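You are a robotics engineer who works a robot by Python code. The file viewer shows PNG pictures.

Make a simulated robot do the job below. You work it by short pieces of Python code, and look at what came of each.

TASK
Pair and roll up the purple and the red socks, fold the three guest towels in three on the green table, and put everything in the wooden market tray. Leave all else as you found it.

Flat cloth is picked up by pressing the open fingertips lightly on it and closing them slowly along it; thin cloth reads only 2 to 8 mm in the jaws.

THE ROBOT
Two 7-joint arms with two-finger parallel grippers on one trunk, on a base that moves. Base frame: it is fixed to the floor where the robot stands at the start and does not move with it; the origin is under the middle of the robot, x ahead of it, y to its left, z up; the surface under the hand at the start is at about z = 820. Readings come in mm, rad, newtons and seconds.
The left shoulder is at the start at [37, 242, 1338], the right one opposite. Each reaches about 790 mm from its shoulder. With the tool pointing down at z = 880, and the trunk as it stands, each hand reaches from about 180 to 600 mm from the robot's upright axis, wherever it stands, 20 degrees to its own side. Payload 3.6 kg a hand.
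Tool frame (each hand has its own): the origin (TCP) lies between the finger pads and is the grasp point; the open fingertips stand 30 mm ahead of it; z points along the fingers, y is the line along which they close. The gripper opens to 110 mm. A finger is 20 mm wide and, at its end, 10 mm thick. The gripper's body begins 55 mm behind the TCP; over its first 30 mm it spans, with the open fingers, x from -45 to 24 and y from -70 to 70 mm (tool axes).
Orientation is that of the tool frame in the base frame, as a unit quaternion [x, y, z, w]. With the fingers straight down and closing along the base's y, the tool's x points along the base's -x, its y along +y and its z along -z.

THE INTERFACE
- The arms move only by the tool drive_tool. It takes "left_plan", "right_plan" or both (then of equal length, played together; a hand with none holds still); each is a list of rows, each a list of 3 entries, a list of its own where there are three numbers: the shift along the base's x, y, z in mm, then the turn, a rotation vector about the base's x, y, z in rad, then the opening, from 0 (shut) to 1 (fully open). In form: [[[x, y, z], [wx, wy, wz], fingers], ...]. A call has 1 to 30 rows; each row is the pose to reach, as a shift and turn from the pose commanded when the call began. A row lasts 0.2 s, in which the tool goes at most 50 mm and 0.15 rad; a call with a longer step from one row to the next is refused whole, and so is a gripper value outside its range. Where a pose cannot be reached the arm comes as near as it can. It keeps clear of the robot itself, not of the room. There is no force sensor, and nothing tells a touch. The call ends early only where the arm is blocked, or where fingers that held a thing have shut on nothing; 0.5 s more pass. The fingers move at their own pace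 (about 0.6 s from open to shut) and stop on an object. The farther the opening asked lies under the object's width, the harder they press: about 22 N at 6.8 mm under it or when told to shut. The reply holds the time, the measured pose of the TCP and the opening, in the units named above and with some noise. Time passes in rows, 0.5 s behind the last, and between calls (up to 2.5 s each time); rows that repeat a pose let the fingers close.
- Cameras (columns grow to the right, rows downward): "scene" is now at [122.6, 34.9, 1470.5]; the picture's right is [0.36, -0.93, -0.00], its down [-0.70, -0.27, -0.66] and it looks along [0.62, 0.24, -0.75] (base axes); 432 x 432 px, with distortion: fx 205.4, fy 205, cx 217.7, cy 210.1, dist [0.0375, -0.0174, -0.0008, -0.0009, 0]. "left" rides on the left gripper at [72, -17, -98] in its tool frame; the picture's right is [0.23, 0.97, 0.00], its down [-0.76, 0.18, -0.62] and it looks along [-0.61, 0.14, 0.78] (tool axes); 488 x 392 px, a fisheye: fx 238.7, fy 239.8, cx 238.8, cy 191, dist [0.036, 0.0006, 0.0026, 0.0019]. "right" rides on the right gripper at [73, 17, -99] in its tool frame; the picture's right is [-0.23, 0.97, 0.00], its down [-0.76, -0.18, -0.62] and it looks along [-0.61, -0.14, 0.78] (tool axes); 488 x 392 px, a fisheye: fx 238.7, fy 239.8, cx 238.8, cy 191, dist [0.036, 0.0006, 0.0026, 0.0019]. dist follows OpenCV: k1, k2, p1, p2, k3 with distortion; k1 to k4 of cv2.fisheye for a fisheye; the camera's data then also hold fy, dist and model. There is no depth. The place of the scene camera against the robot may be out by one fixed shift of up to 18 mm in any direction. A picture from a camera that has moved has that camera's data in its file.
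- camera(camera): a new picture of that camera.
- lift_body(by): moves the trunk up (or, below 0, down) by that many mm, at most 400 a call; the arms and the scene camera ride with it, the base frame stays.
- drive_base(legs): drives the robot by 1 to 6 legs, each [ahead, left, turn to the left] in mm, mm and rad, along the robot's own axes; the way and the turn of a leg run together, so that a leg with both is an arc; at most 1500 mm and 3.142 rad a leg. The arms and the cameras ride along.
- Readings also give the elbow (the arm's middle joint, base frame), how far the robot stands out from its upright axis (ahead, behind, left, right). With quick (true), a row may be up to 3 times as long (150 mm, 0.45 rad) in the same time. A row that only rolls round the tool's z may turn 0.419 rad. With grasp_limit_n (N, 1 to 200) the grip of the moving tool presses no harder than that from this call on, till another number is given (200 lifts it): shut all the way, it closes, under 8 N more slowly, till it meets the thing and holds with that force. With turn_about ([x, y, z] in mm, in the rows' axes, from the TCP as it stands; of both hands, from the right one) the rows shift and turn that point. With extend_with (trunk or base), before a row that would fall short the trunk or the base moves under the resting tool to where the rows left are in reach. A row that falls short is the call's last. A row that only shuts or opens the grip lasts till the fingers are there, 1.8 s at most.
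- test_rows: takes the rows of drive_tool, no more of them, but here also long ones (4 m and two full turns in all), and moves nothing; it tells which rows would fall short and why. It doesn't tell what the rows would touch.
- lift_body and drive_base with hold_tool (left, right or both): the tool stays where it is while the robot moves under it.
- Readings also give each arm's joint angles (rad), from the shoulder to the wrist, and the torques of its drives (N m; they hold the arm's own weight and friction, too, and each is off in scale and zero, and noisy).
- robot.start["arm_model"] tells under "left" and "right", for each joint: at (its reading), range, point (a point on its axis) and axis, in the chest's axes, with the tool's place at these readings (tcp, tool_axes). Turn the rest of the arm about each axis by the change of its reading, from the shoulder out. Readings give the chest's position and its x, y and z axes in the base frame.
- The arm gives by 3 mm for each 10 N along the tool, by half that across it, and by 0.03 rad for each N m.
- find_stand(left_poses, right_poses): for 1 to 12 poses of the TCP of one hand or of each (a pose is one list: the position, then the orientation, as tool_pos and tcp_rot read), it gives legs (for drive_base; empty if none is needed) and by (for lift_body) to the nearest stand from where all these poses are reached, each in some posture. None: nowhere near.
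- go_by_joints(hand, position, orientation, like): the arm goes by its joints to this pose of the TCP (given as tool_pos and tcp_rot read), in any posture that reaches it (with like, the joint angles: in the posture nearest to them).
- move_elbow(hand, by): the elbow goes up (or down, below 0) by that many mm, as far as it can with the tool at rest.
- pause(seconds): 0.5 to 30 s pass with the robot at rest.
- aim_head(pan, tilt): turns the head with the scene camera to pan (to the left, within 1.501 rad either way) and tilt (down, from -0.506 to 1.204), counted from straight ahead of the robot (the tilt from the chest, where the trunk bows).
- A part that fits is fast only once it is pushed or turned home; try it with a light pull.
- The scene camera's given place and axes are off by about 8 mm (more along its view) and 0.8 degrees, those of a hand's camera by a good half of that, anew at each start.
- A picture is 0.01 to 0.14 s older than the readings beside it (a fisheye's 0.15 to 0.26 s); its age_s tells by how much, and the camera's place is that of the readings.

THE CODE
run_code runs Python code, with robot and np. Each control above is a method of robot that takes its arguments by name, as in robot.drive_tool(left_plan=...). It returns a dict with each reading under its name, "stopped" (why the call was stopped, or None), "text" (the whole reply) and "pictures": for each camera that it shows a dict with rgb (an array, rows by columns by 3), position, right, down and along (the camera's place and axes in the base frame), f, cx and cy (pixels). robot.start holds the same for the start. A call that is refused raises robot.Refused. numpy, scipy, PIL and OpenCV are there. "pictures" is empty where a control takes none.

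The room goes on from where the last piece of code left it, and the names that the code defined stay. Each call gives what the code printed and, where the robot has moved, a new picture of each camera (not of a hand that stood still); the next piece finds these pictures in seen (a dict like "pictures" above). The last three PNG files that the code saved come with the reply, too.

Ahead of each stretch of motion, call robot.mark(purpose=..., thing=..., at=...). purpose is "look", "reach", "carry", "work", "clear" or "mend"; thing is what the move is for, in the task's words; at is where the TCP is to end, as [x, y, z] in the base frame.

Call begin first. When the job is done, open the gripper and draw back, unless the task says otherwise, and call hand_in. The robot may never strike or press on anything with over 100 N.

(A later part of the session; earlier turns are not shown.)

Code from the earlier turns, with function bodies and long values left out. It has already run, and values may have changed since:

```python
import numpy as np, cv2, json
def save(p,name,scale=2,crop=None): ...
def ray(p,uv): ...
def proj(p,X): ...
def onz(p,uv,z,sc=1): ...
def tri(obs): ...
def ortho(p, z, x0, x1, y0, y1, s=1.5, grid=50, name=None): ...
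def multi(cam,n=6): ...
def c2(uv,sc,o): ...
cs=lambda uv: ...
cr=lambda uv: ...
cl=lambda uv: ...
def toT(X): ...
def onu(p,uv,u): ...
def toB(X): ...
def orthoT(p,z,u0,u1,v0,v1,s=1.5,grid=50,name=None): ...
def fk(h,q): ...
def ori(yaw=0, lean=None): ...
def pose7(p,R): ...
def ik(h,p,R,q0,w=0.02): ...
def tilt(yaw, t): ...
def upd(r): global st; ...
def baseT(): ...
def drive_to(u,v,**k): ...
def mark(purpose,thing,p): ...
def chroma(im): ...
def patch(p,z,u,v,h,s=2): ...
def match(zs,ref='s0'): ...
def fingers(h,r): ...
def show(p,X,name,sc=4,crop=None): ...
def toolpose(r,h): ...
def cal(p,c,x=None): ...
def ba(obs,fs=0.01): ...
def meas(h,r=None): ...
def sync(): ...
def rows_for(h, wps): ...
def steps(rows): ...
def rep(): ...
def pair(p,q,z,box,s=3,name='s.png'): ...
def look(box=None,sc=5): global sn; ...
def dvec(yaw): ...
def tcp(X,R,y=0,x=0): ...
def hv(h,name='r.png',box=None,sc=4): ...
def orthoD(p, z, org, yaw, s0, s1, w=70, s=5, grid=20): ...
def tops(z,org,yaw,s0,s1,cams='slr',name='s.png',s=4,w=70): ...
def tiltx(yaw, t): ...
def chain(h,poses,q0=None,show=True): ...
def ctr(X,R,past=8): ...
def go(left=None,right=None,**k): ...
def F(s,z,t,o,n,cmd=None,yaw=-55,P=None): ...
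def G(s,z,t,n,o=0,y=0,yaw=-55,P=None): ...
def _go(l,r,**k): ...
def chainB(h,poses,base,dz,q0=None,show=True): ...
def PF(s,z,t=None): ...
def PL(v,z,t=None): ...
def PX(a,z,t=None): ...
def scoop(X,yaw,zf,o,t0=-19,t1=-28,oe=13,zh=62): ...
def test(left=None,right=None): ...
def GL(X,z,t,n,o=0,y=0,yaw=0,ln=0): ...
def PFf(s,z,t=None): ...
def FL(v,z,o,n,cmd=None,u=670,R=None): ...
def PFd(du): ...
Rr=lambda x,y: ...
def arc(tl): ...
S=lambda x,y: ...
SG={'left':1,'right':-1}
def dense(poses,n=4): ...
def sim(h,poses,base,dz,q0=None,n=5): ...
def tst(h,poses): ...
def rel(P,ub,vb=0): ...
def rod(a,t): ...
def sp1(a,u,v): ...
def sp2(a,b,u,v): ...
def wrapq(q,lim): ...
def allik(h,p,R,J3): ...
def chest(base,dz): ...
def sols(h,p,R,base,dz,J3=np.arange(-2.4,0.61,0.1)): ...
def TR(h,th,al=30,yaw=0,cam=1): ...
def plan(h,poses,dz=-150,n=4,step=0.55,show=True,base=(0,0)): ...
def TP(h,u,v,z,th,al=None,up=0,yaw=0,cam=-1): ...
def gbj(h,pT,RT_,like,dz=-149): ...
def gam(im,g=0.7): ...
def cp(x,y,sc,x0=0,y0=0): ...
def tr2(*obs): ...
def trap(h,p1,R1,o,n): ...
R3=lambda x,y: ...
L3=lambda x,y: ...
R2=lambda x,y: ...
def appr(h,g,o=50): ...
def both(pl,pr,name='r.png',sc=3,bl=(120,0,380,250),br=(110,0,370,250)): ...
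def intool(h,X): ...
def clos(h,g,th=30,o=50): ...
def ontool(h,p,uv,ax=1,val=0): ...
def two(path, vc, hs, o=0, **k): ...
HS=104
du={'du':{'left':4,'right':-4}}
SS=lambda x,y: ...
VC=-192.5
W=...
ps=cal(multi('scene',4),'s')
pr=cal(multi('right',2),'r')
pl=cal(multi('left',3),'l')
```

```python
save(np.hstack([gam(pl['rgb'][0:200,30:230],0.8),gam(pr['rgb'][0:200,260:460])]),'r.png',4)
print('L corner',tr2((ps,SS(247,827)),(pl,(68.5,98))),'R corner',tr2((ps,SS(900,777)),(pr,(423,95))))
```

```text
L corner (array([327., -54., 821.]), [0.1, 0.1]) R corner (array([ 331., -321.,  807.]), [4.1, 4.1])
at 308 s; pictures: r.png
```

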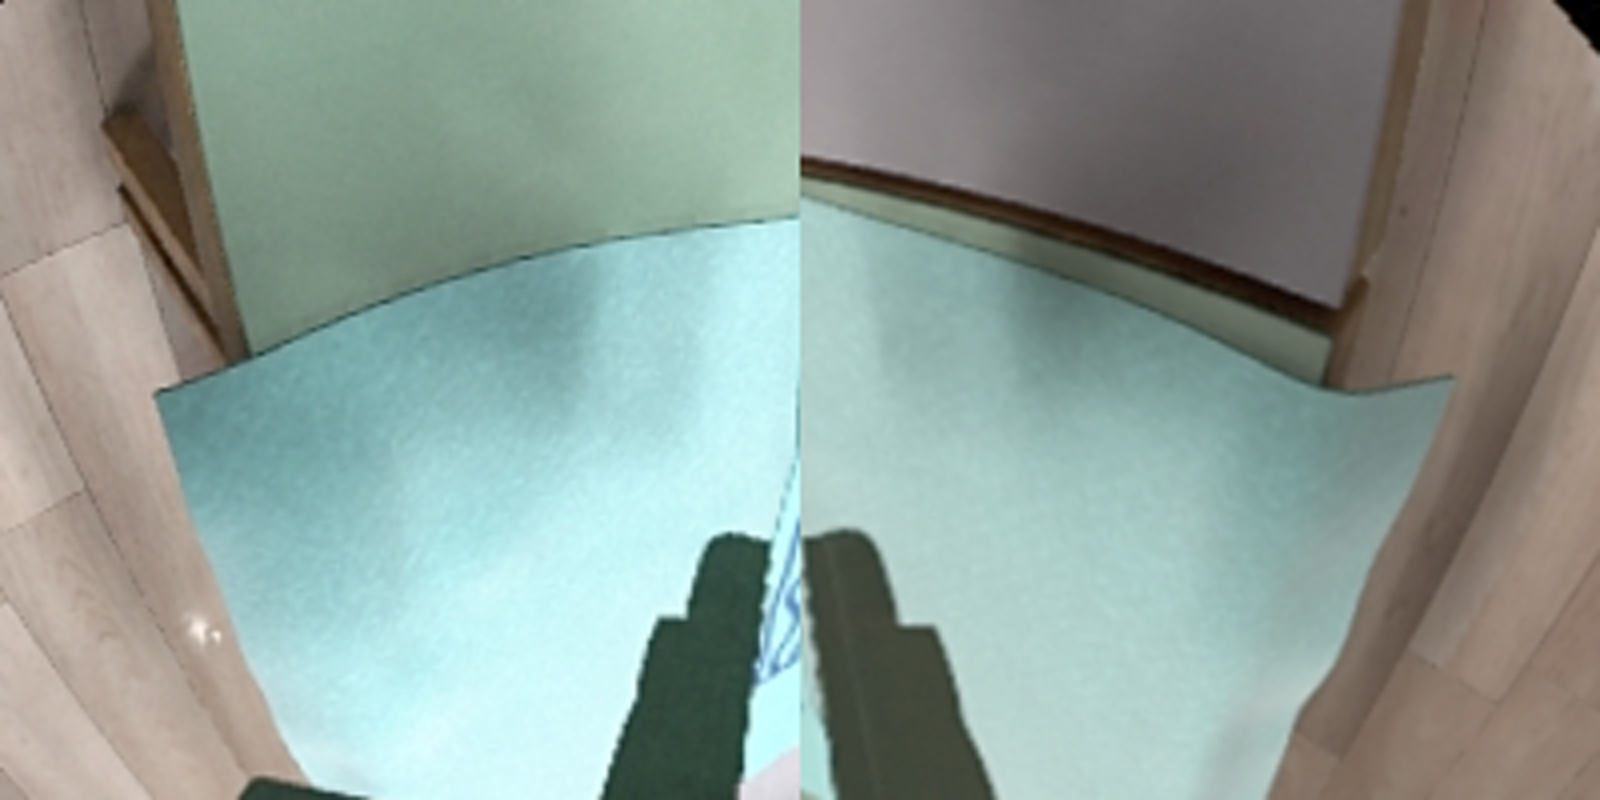

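```python
print('edge L',[toT(onz(pl,cp(x,y,4,30,0),819.5))[0].round(0) for x,y in[(252,355),(215,190),(180,10)]])
print('edge R',[toT(onz(pr,cp(x-800,y,4,260,0),823))[0].round(0) for x,y in[(1325,385),(1331,340),(1343,305),(1400,10)]])
print('R corner',[toT(onz(pr,cp(1453-800,377,4,260,0),z))[0].round(0) for z in(800,805,810,815)])
def near_path(c,tip,th=-20,o=34):
    # c: v of the pinch, tip: (u,z) of the upper fingertip's pad, per hand
    W={}
    for h in SG:
        u,z=tip[h];v=c[h];p1,R1=TP(h,u,v,z,th,up=o/2)
        W[h]=[(*TP(h,345,v+SG[h]*4,880,-26,up=0),o,3),(*TP(h,u-40,v+SG[h]*8,z+26,th,up=o/2),o,3),(*TP(h,u-30,v+SG[h]*8,z+8,th,up=o/2),o,2),(p1,R1,o,3)]
    return W
CV={'left':-54-25,'right':-320+25};TIP={'left':(341,825),'right':(343,828)}
W=near_path(CV,TIP)
for h in SG: print(h,[ (w[0]+30*w[1][:,2]).round(0) for w in W[h]])
test(**W)
```

```text
edge L [array([343., -56., 820.]), array([343., -27., 820.]), array([343.,  -2., 820.])]
edge R [array([ 352., -319.,  823.]), array([ 352., -326.,  823.]), array([ 352., -332.,  823.]), array([ 353., -373.,  823.])]
R corner [array([ 336., -315.,  800.]), array([ 336., -318.,  805.]), array([ 335., -321.,  810.]), array([ 335., -324.,  815.])]
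left [array([345., -75., 880.]), array([295., -71., 835.]), array([305., -71., 817.]), array([335., -79., 809.])]
right [array([ 345., -299.,  880.]), array([ 297., -303.,  838.]), array([ 307., -303.,  820.]), array([ 337., -295.,  812.])]
every row is in reach
at 308 s; pictures: scene
```

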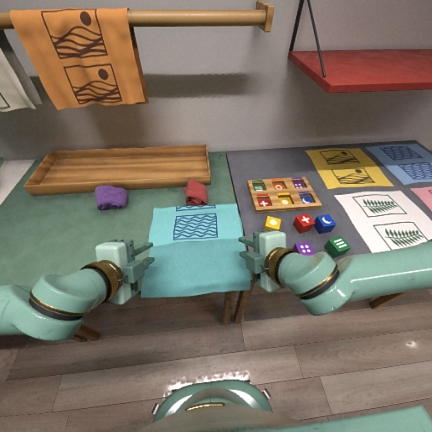

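```python
CV={'left':-54-25,'right':-319+25};TIP={'left':(340,825),'right':(347,829)}
def near_path(c,tip,th=-8,o=36):
    W={}
    for h in SG:
        u,z=tip[h];v=c[h];p1,R1=TP(h,u,v,z,th,up=o/2)
        W[h]=[(*TP(h,345,v+SG[h]*4,878,-24,up=0),o,3),(*TP(h,u-38,v+SG[h]*9,z+34,-13,up=o/2),o,2),(*TP(h,u-32,v+SG[h]*10,z+5,th,up=o/2),o,3),(p1,R1,o,3)]
    return W
W=near_path(CV,TIP);test(**W)
mark('reach','guest towels',W['right'][-1][0])
go(**{h:W[h][:3] for h in W})
pr=cal(multi('right',2),'r');pl=cal(multi('left',3),'l');both(pl,pr)
```

```text
every row is in reach
left at [277.2 -59.5 816.4] err [-0.4 -0.8  0.3] [-0.1 -0.  -0.1] open 36.0 q [ 0.64  0.83 -1.98  2.09 -0.82 -1.64  0.92] elb [144. 257. 979.]
right at [ 283.7 -314.8  819.7] err [-0.9 -0.5 -0.4] [-0.1 -0.   0.1] open 35.9 q [ 0.68  0.76 -2.    2.09 -0.74 -1.7   0.9 ] elb [ 161. -635.  971.]
at 311 s; pictures: scene, right, left, r.png
```

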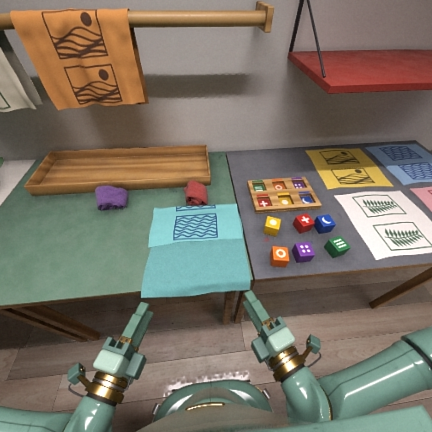

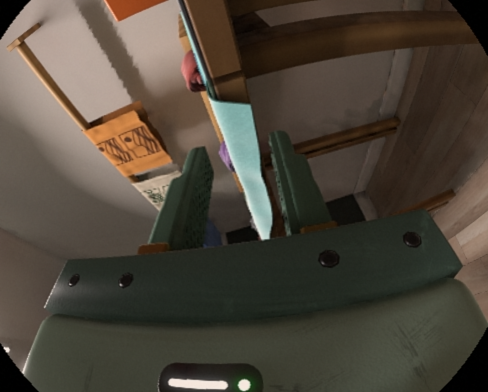

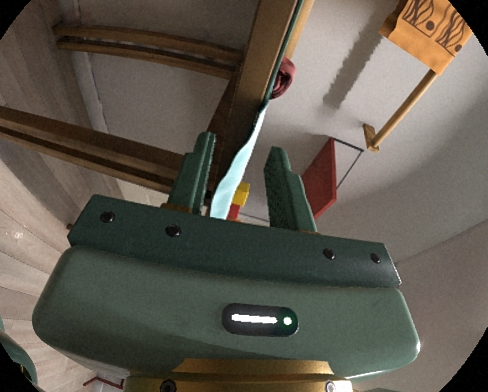

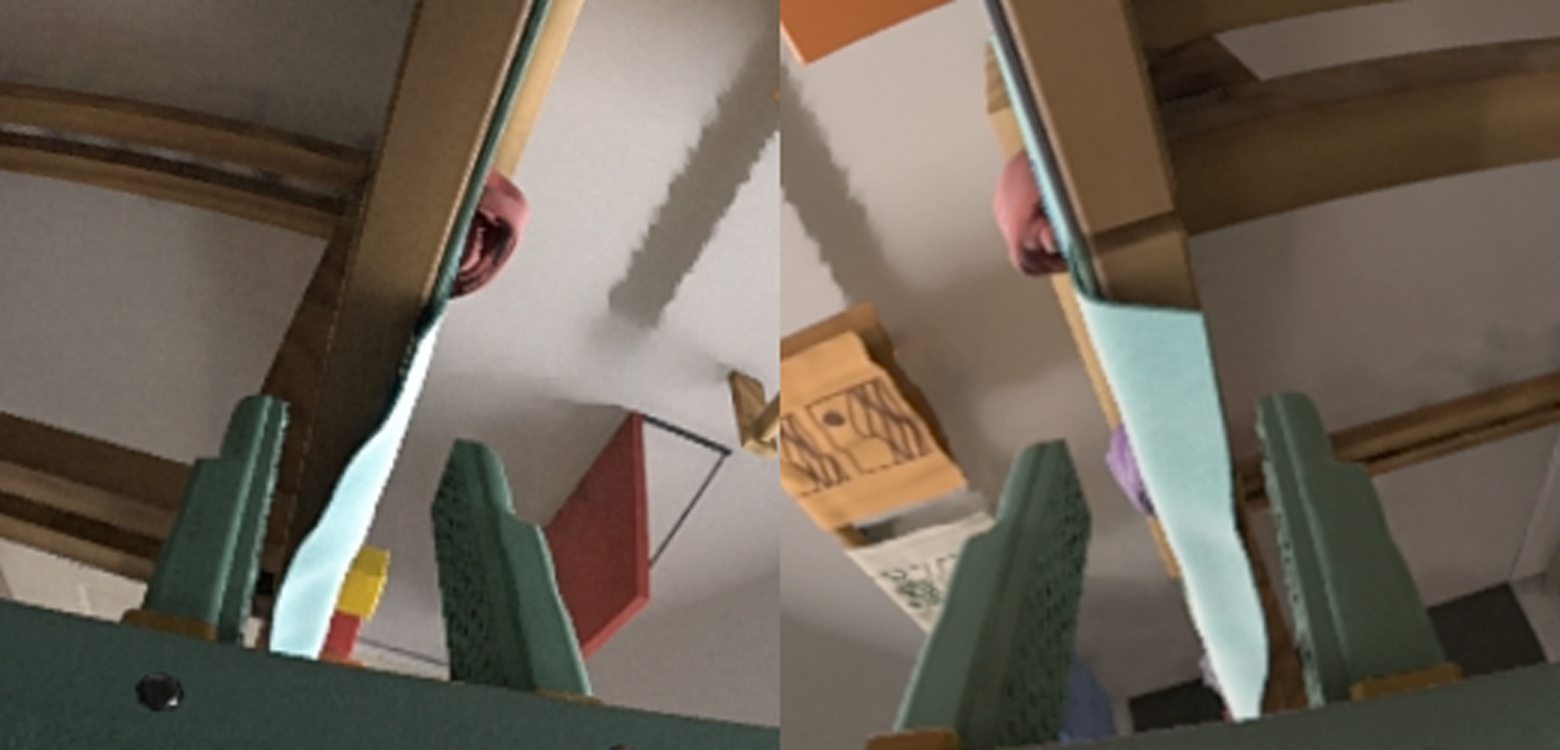

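```python
ps=cal(multi('scene',4),'s')
X,e=tr2((ps,SS(900,777)),(pr,cp(1203-780,313,3,110,0)));print('R corner',X,e,intool('right',X))
X,e=tr2((ps,SS(922,722)),(pr,cp(1092-780,255,3,110,0)));print('table corner',X,e,intool('right',X))
X,e=tr2((ps,SS(247,827)),(pl,cp(402,375,3,120,0)));print('L corner',X,e,intool('left',X))
save(gam(ps['rgb'][270:340,120:280]),'s.png',8)
for h in SG:
    P,R=meas(h);X=tcp(P,R)  # dummy
    tip=P+R@[0,(18 if h=='left' else -18),30];print(h,tip.round(0),(np.array(proj(ps,toB(tip)[None]))[0]-[120,270]+.5)*8)
```

```text
R corner [ 329. -324.  801.] [0.4, 0.4] [25. 12. 41.]
table corner [ 345. -334.  818.] [0.2, 0.2] [39. -7. 51.]
L corner [325. -56. 816.] [4.8, 4.8] [20.  6. 43.]
left [308. -70. 830.] [208.69507367 274.80907421]
right [ 314. -304.  834.] [1003.24246935  173.18880074]
at 311 s; pictures: s.png
```

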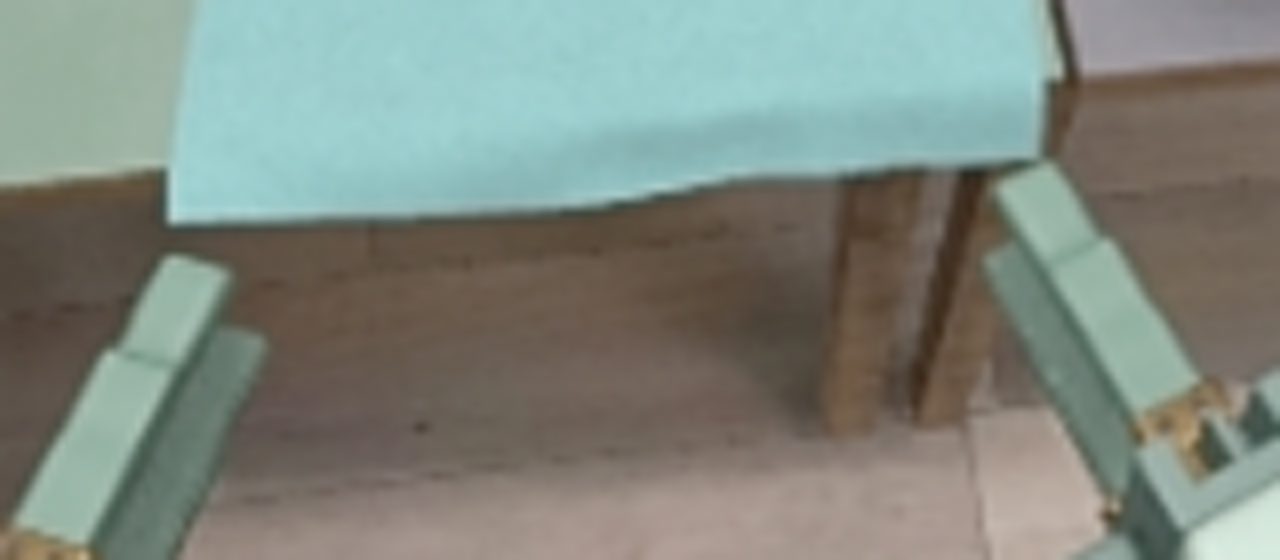

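```python
TIP={'left':(342,826),'right':(343,828)};TH_={'left':-7,'right':-3};CV={'left':-80,'right':-296}
W={}
for h in SG:
    u,z=TIP[h];g=(u,CV[h],z);th=TH_[h]
    W[h]=[(*TP(h,u-14,CV[h]+SG[h]*4,z,th,up=18),36,2),(*TP(h,*g,th,up=18),36,2),(*TP(h,*g,th,up=10),20,3),(*TP(h,u,CV[h],z+1,th,up=3),5,3),(*TP(h,u,CV[h],z+2,th,up=1),0,1)]
test(**W)
go(**W)
pr=cal(multi('right',2),'r');pl=cal(multi('left',3),'l')
save(np.hstack([gam(pl['rgb'][60:220,180:310],0.8),gam(pr['rgb'][60:220,170:300])]),'r.png',6)
look((120,250,280,340),8)
```

```text
every row is in reach
left at [313.7 -70.4 829.9] err [-0.2 -0.7 -0.5] [-0.2 -0.1 -0.1] open 1.9 q [ 0.7   0.81 -1.92  2.09 -0.77 -1.57  0.87] elb [160. 252. 982.]
right at [ 314.9 -306.9  830.3] err [ 0.1 -0.6 -0.2] [0.  0.1 0.1] open 1.9 q [ 0.74  0.73 -1.98  2.04 -0.75 -1.69  0.91] elb [ 178. -627.  972.]
at 314 s; pictures: scene, right, left, r.png, s.png
```

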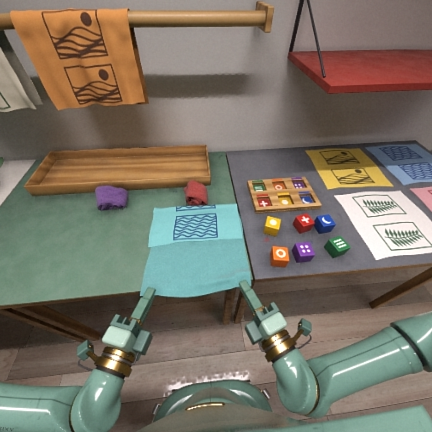

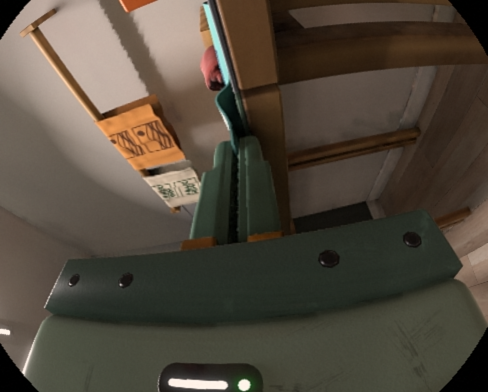

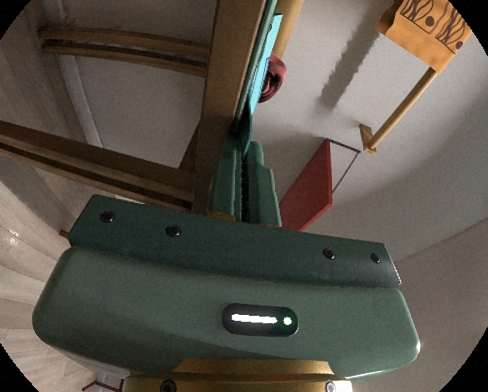

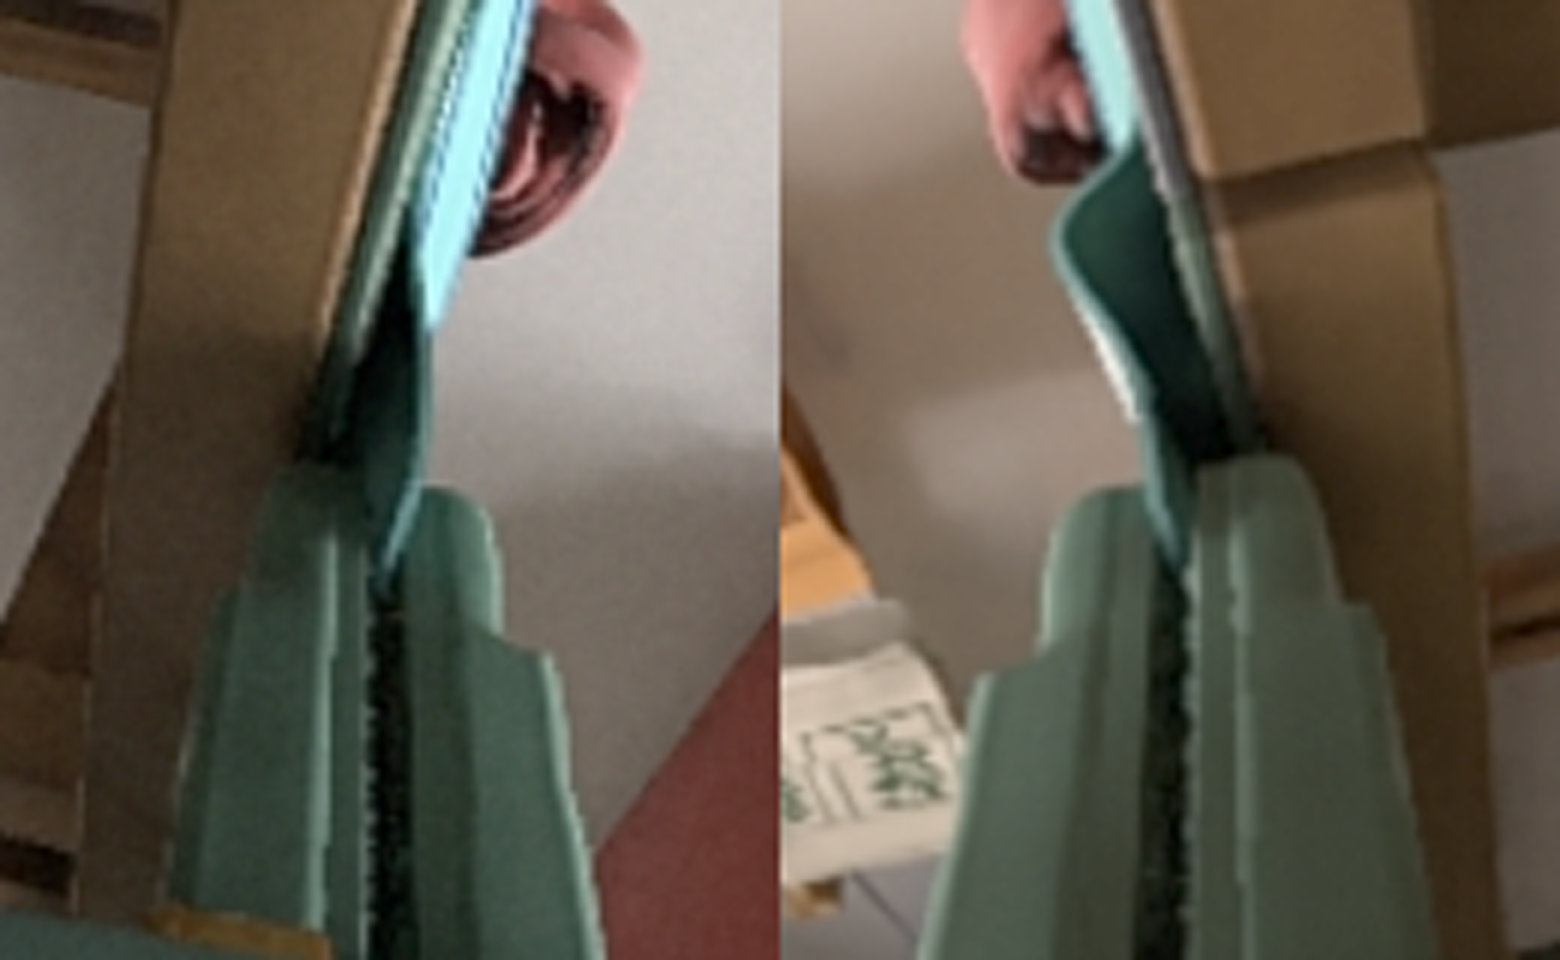

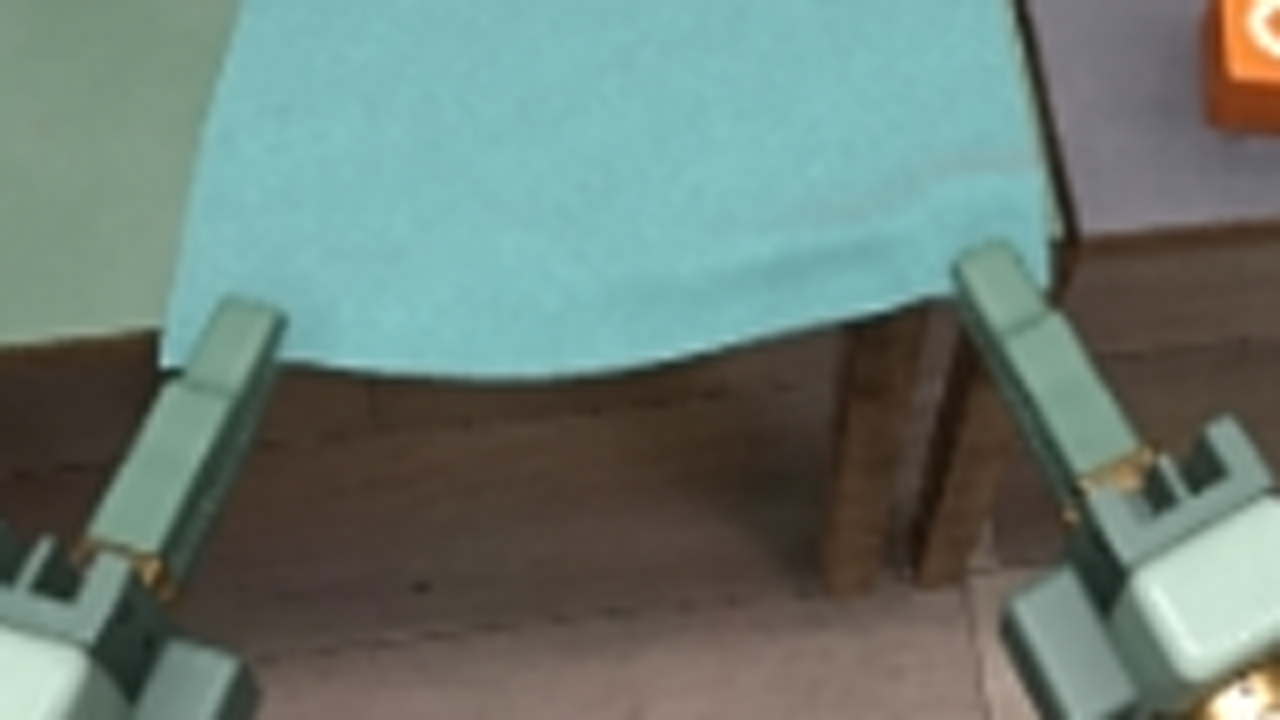

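```python
VC=-189;HS=107.7;du={'du':{'left':-2,'right':2}}
W=two([(372,868,-13,3,{'vc':-188}),(422,912,-28,3),(470,935,-47,3),(535,893,-72,4,du),(570,846,-90,4,du)],VC,HS)
test(**W)
mark('work','guest towels',W['right'][-1][0])
go(**W)
ps=cal(multi('scene',4),'s');pr=cal(multi('right',2),'r');pl=cal(multi('left',3),'l')
save(gam(ps['rgb'][170:270,120:280]),'s.png',8)
save(np.hstack([gam(pl['rgb'][0:220,60:340],0.8),gam(pr['rgb'][0:220,150:430])]),'r.png',3)
```

```text
every row is in reach
left at [567.8 -71.8 871.9] err [-0.2 -0.7 -0.8] [-0.   0.2 -0.2] open 1.9 q [ 1.5   0.43 -1.64  1.1   2.14 -1.33 -0.61] elb [ 334.  148. 1121.]
right at [ 572.  -307.   875.5] err [-0.  -0.1 -0.2] [ 0.2 -0.1 -0.1] open 1.9 q [ 1.49  0.4  -1.62  1.08  2.12 -1.34 -0.58] elb [ 338. -532. 1119.]
at 318 s; pictures: scene, right, left, s.png, r.png
```

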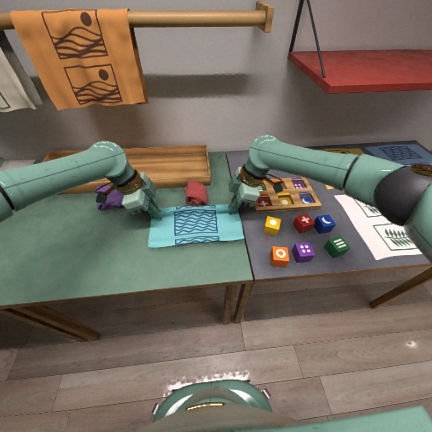

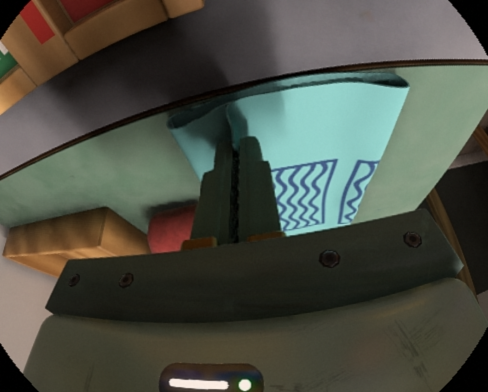

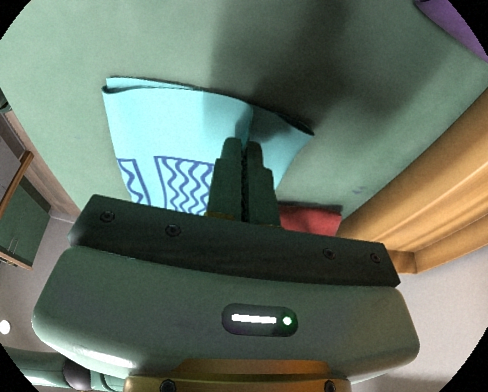

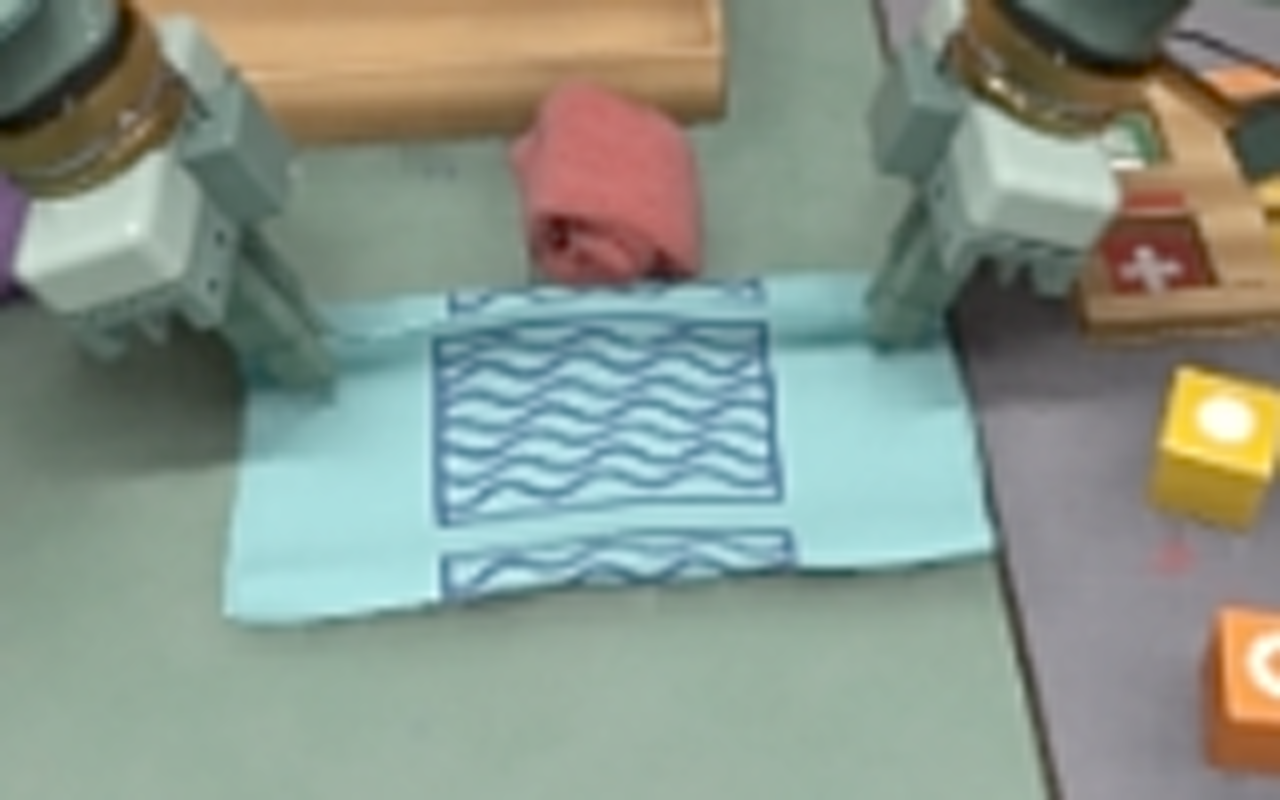

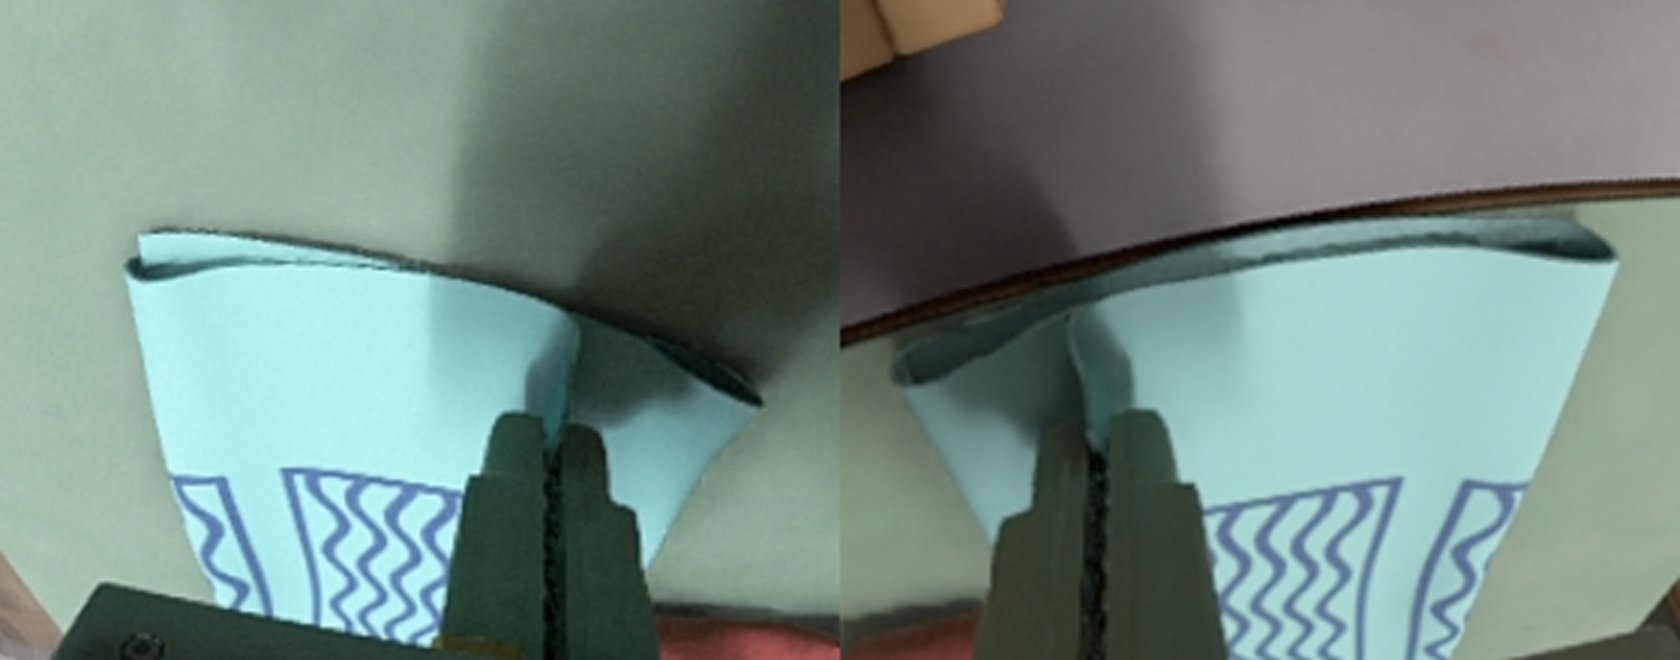

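```python
SS=lambda x,y:cp(x,y,8,120,170)
print('near fold',[toT(onz(ps,SS(*q),829))[0].round(0) for q in[(225,614),(620,578),(995,550)]],'far',[toT(onz(ps,SS(*q),830))[0].round(0) for q in[(330,305),(870,273)]])
d1={'du':{'left':-2,'right':4}}
W=two([(572,843,-91,1,{**d1,'o':16,'up':-8}),(594,843,-92,3,{**d1,'o':18,'up':-9}),(598,875,-86,2,{**d1,'o':22,'up':-9}),(580,950,-60,4,{'o':34,'up':-9})],VC,HS)
test(**W)
mark('clear','guest towels',W['right'][-1][0])
go(**W)
ps=cal(multi('scene',4),'s');pr=cal(multi('right',2),'r');pl=cal(multi('left',3),'l')
orthoT(ps,830,420,660,-370,0,3,20,'t.png')
save(np.hstack([gam(pl['rgb'][0:260,0:330],0.8),gam(pr['rgb'][0:260,158:488])]),'r.png',2.5)
```

```text
near fold [array([463., -54., 829.]), array([ 466., -192.,  829.]), array([ 466., -330.,  829.])] far [array([606., -78., 830.]), array([ 606., -301.,  830.])]
every row is in reach
left at [573.5 -72.1 977.2] err [-0.2 -1.1 -0.2] [ 0. -0.  0.] open 34.9 q [ 1.67  0.68 -1.68  1.68  1.51 -1.02 -0.27] elb [ 306.  218. 1172.]
right at [ 573.6 -307.   980.8] err [-0.1 -0.1  0.4] [ 0.  -0.2 -0.1] open 34.9 q [ 1.68  0.65 -1.68  1.68  1.5  -1.04 -0.22] elb [ 313. -603. 1173.]
at 321 s; pictures: scene, right, left, t.png, r.png
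```

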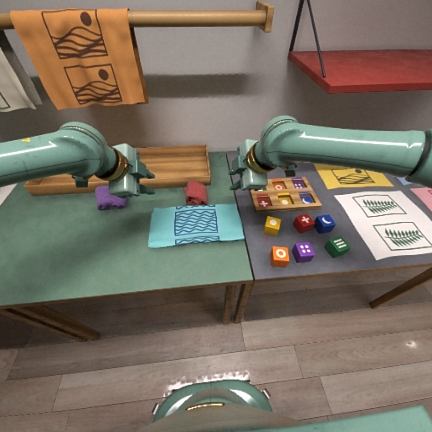

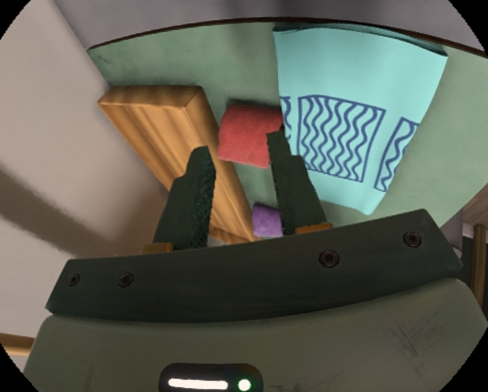

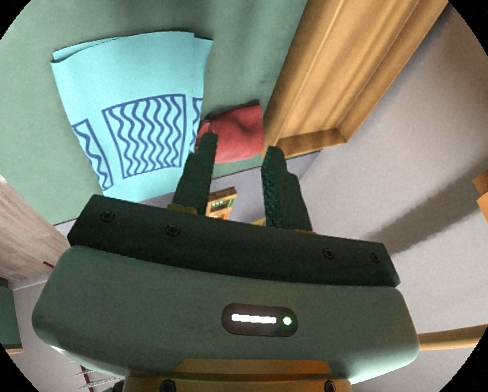

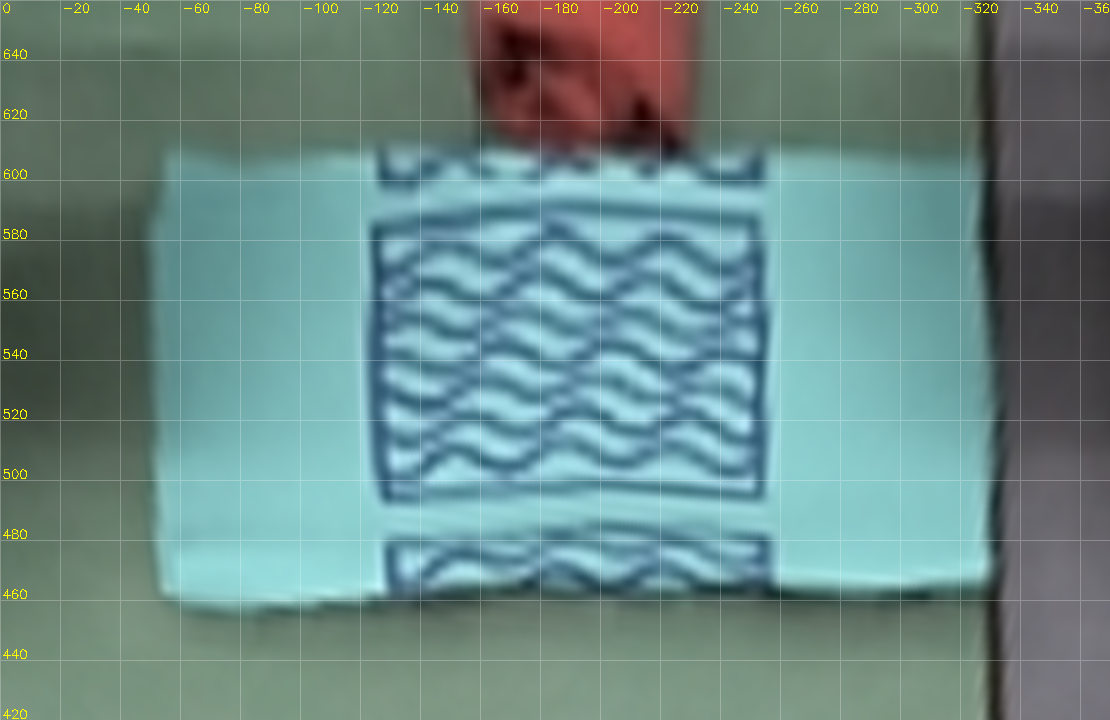

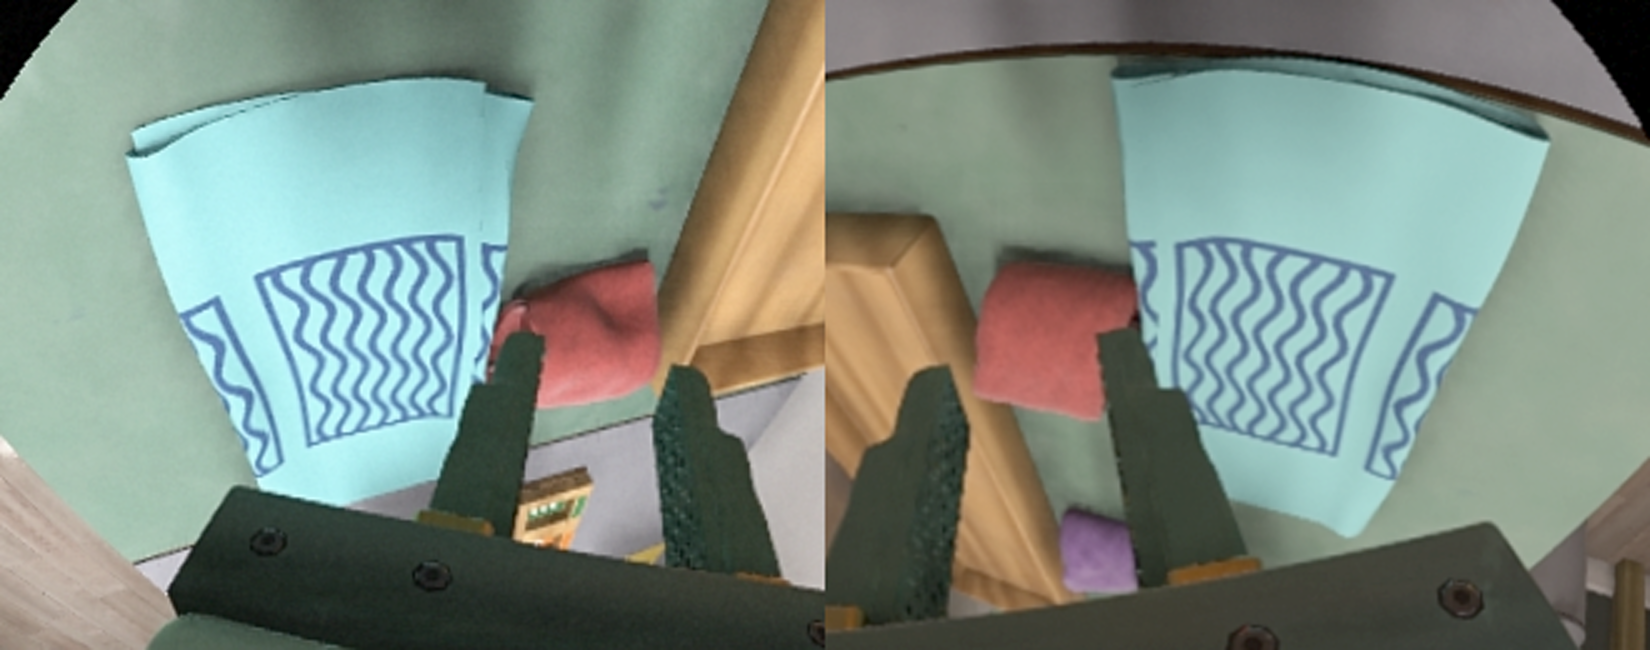

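```python
mark('reach','guest towels',TP('right',745,-37,1068,28)[0])
r=drive_to(100,60);print(r['stopped'],baseT());sync()
DZ={'left':0,'right':0}
WL=trap('left',*TP('left',745,152,1060,28),50,13);WR=trap('right',*TP('right',745,-37,1070,28),50,13)
test(left=WL,right=WR)
for h,w in(('left',WL),('right',WR)):
    for p_,R_,_,_ in w: print(h,(p_+30*R_[:,2]).round(0),(p_-190*R_[:,2]).round(0))
ps=cal(multi('scene',6),'s');save(gam(ps['rgb'],0.9),'s.png',3)
```

```text
None (array([103.4,  53.7]), 0.0029)
every row is in reach
left [720. 172. 961.] [ 593.  247. 1124.]
left [ 745.  154. 1050.] [551. 229. 979.]
left [ 745.  152. 1060.] [562. 227. 963.]
right [721. -40. 965.] [ 594. -116. 1127.]
right [ 745.  -37. 1059.] [ 551. -113.  989.]
right [ 745.  -37. 1070.] [ 562. -112.  973.]
at 323 s; pictures: scene, right, left, s.png
```

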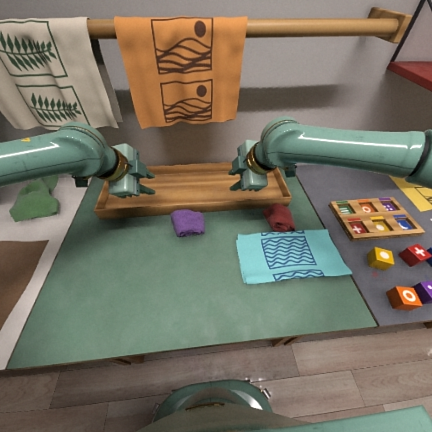

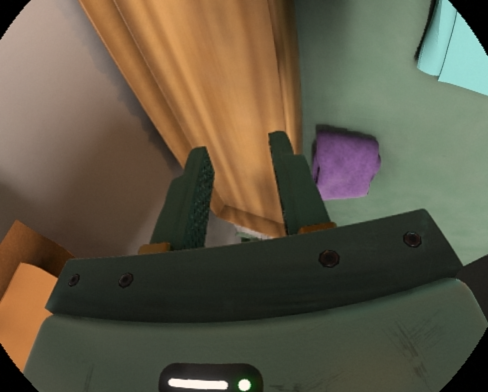

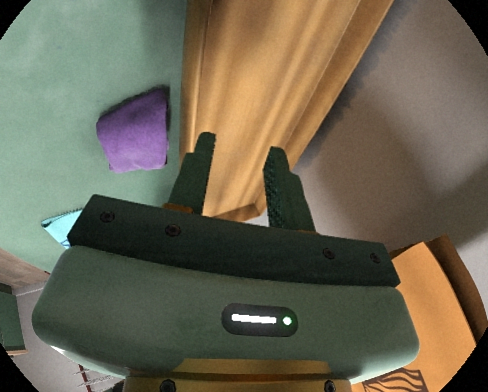

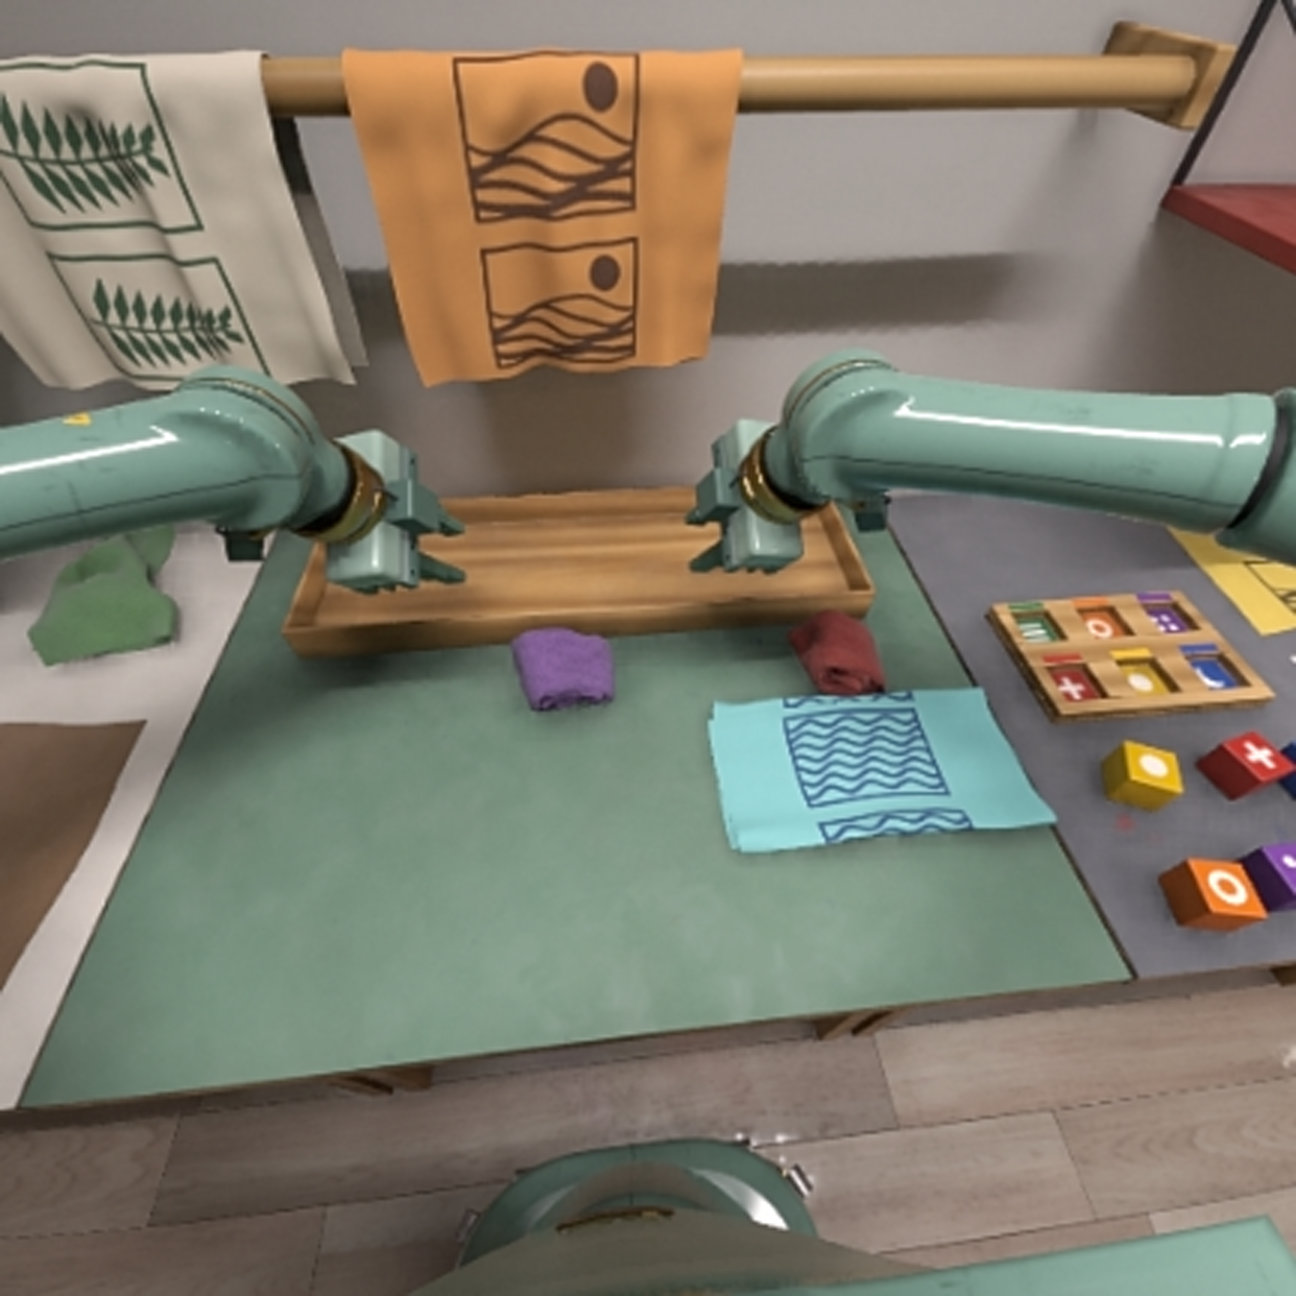

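```python
S3=lambda x,y:cp(x,y,3)
print('table',[toT(onz(ps,S3(*q),821))[0].round(0) for q in[(20,1105),(200,700),(1135,978),(975,685)]])
print('tray rim',[toT(onz(ps,S3(*q),860))[0].round(0) for q in[(282,630),(875,590),(445,498),(700,487)]],'foot',[toT(onz(ps,S3(*q),821))[0].round(0) for q in[(300,657),(868,615)]])
print('teal',[toT(onz(ps,S3(*q),828))[0].round(0) for q in[(735,850),(712,703),(983,687),(1057,820)]])
print('orange',[onu(ps,S3(*q),817).round(0) for q in[(425,387),(708,357)]])
ps_o=ps
go(left=WL,right=WR)
pr3=cal(multi('right',4),'r');pl3=cal(multi('left',6),'l')
both(pl3,pr3,bl=(140,0,400,250),br=(100,0,360,250))
```

```text
table [array([341., 442., 821.]), array([662., 447., 821.]), array([ 348., -335.,  821.]), array([ 618., -332.,  821.])]
tray rim [array([714., 369., 860.]), array([ 724., -250.,  860.]), array([921., 235., 860.]), array([923., -84., 860.])] foot [array([710., 366., 821.]), array([ 722., -252.,  821.])]
teal [array([465., -52., 828.]), array([612., -56., 828.]), array([ 610., -334.,  828.]), array([ 469., -335.,  828.])]
orange [array([ 817.,  192., 1058.]), array([ 817.,  -61., 1078.])]
left at [ 720.   161.4 1047.3] err [-0.1 -0.8  0.5] [-0.   0.1  0.2] open 48.9 q [ 1.07  0.6  -1.39  1.63 -1.08 -1.02  0.8 ] elb [ 393.  453. 1026.]
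right at [ 719.9  -47.5 1056.6] err [-0.2 -0.2 -0.2] [0.1 0.2 0. ] open 48.9 q [ 1.11  0.63 -1.43  1.66 -1.02 -1.05  0.79] elb [ 399. -344. 1037.]
at 327 s; pictures: scene, right, left, r.png
```

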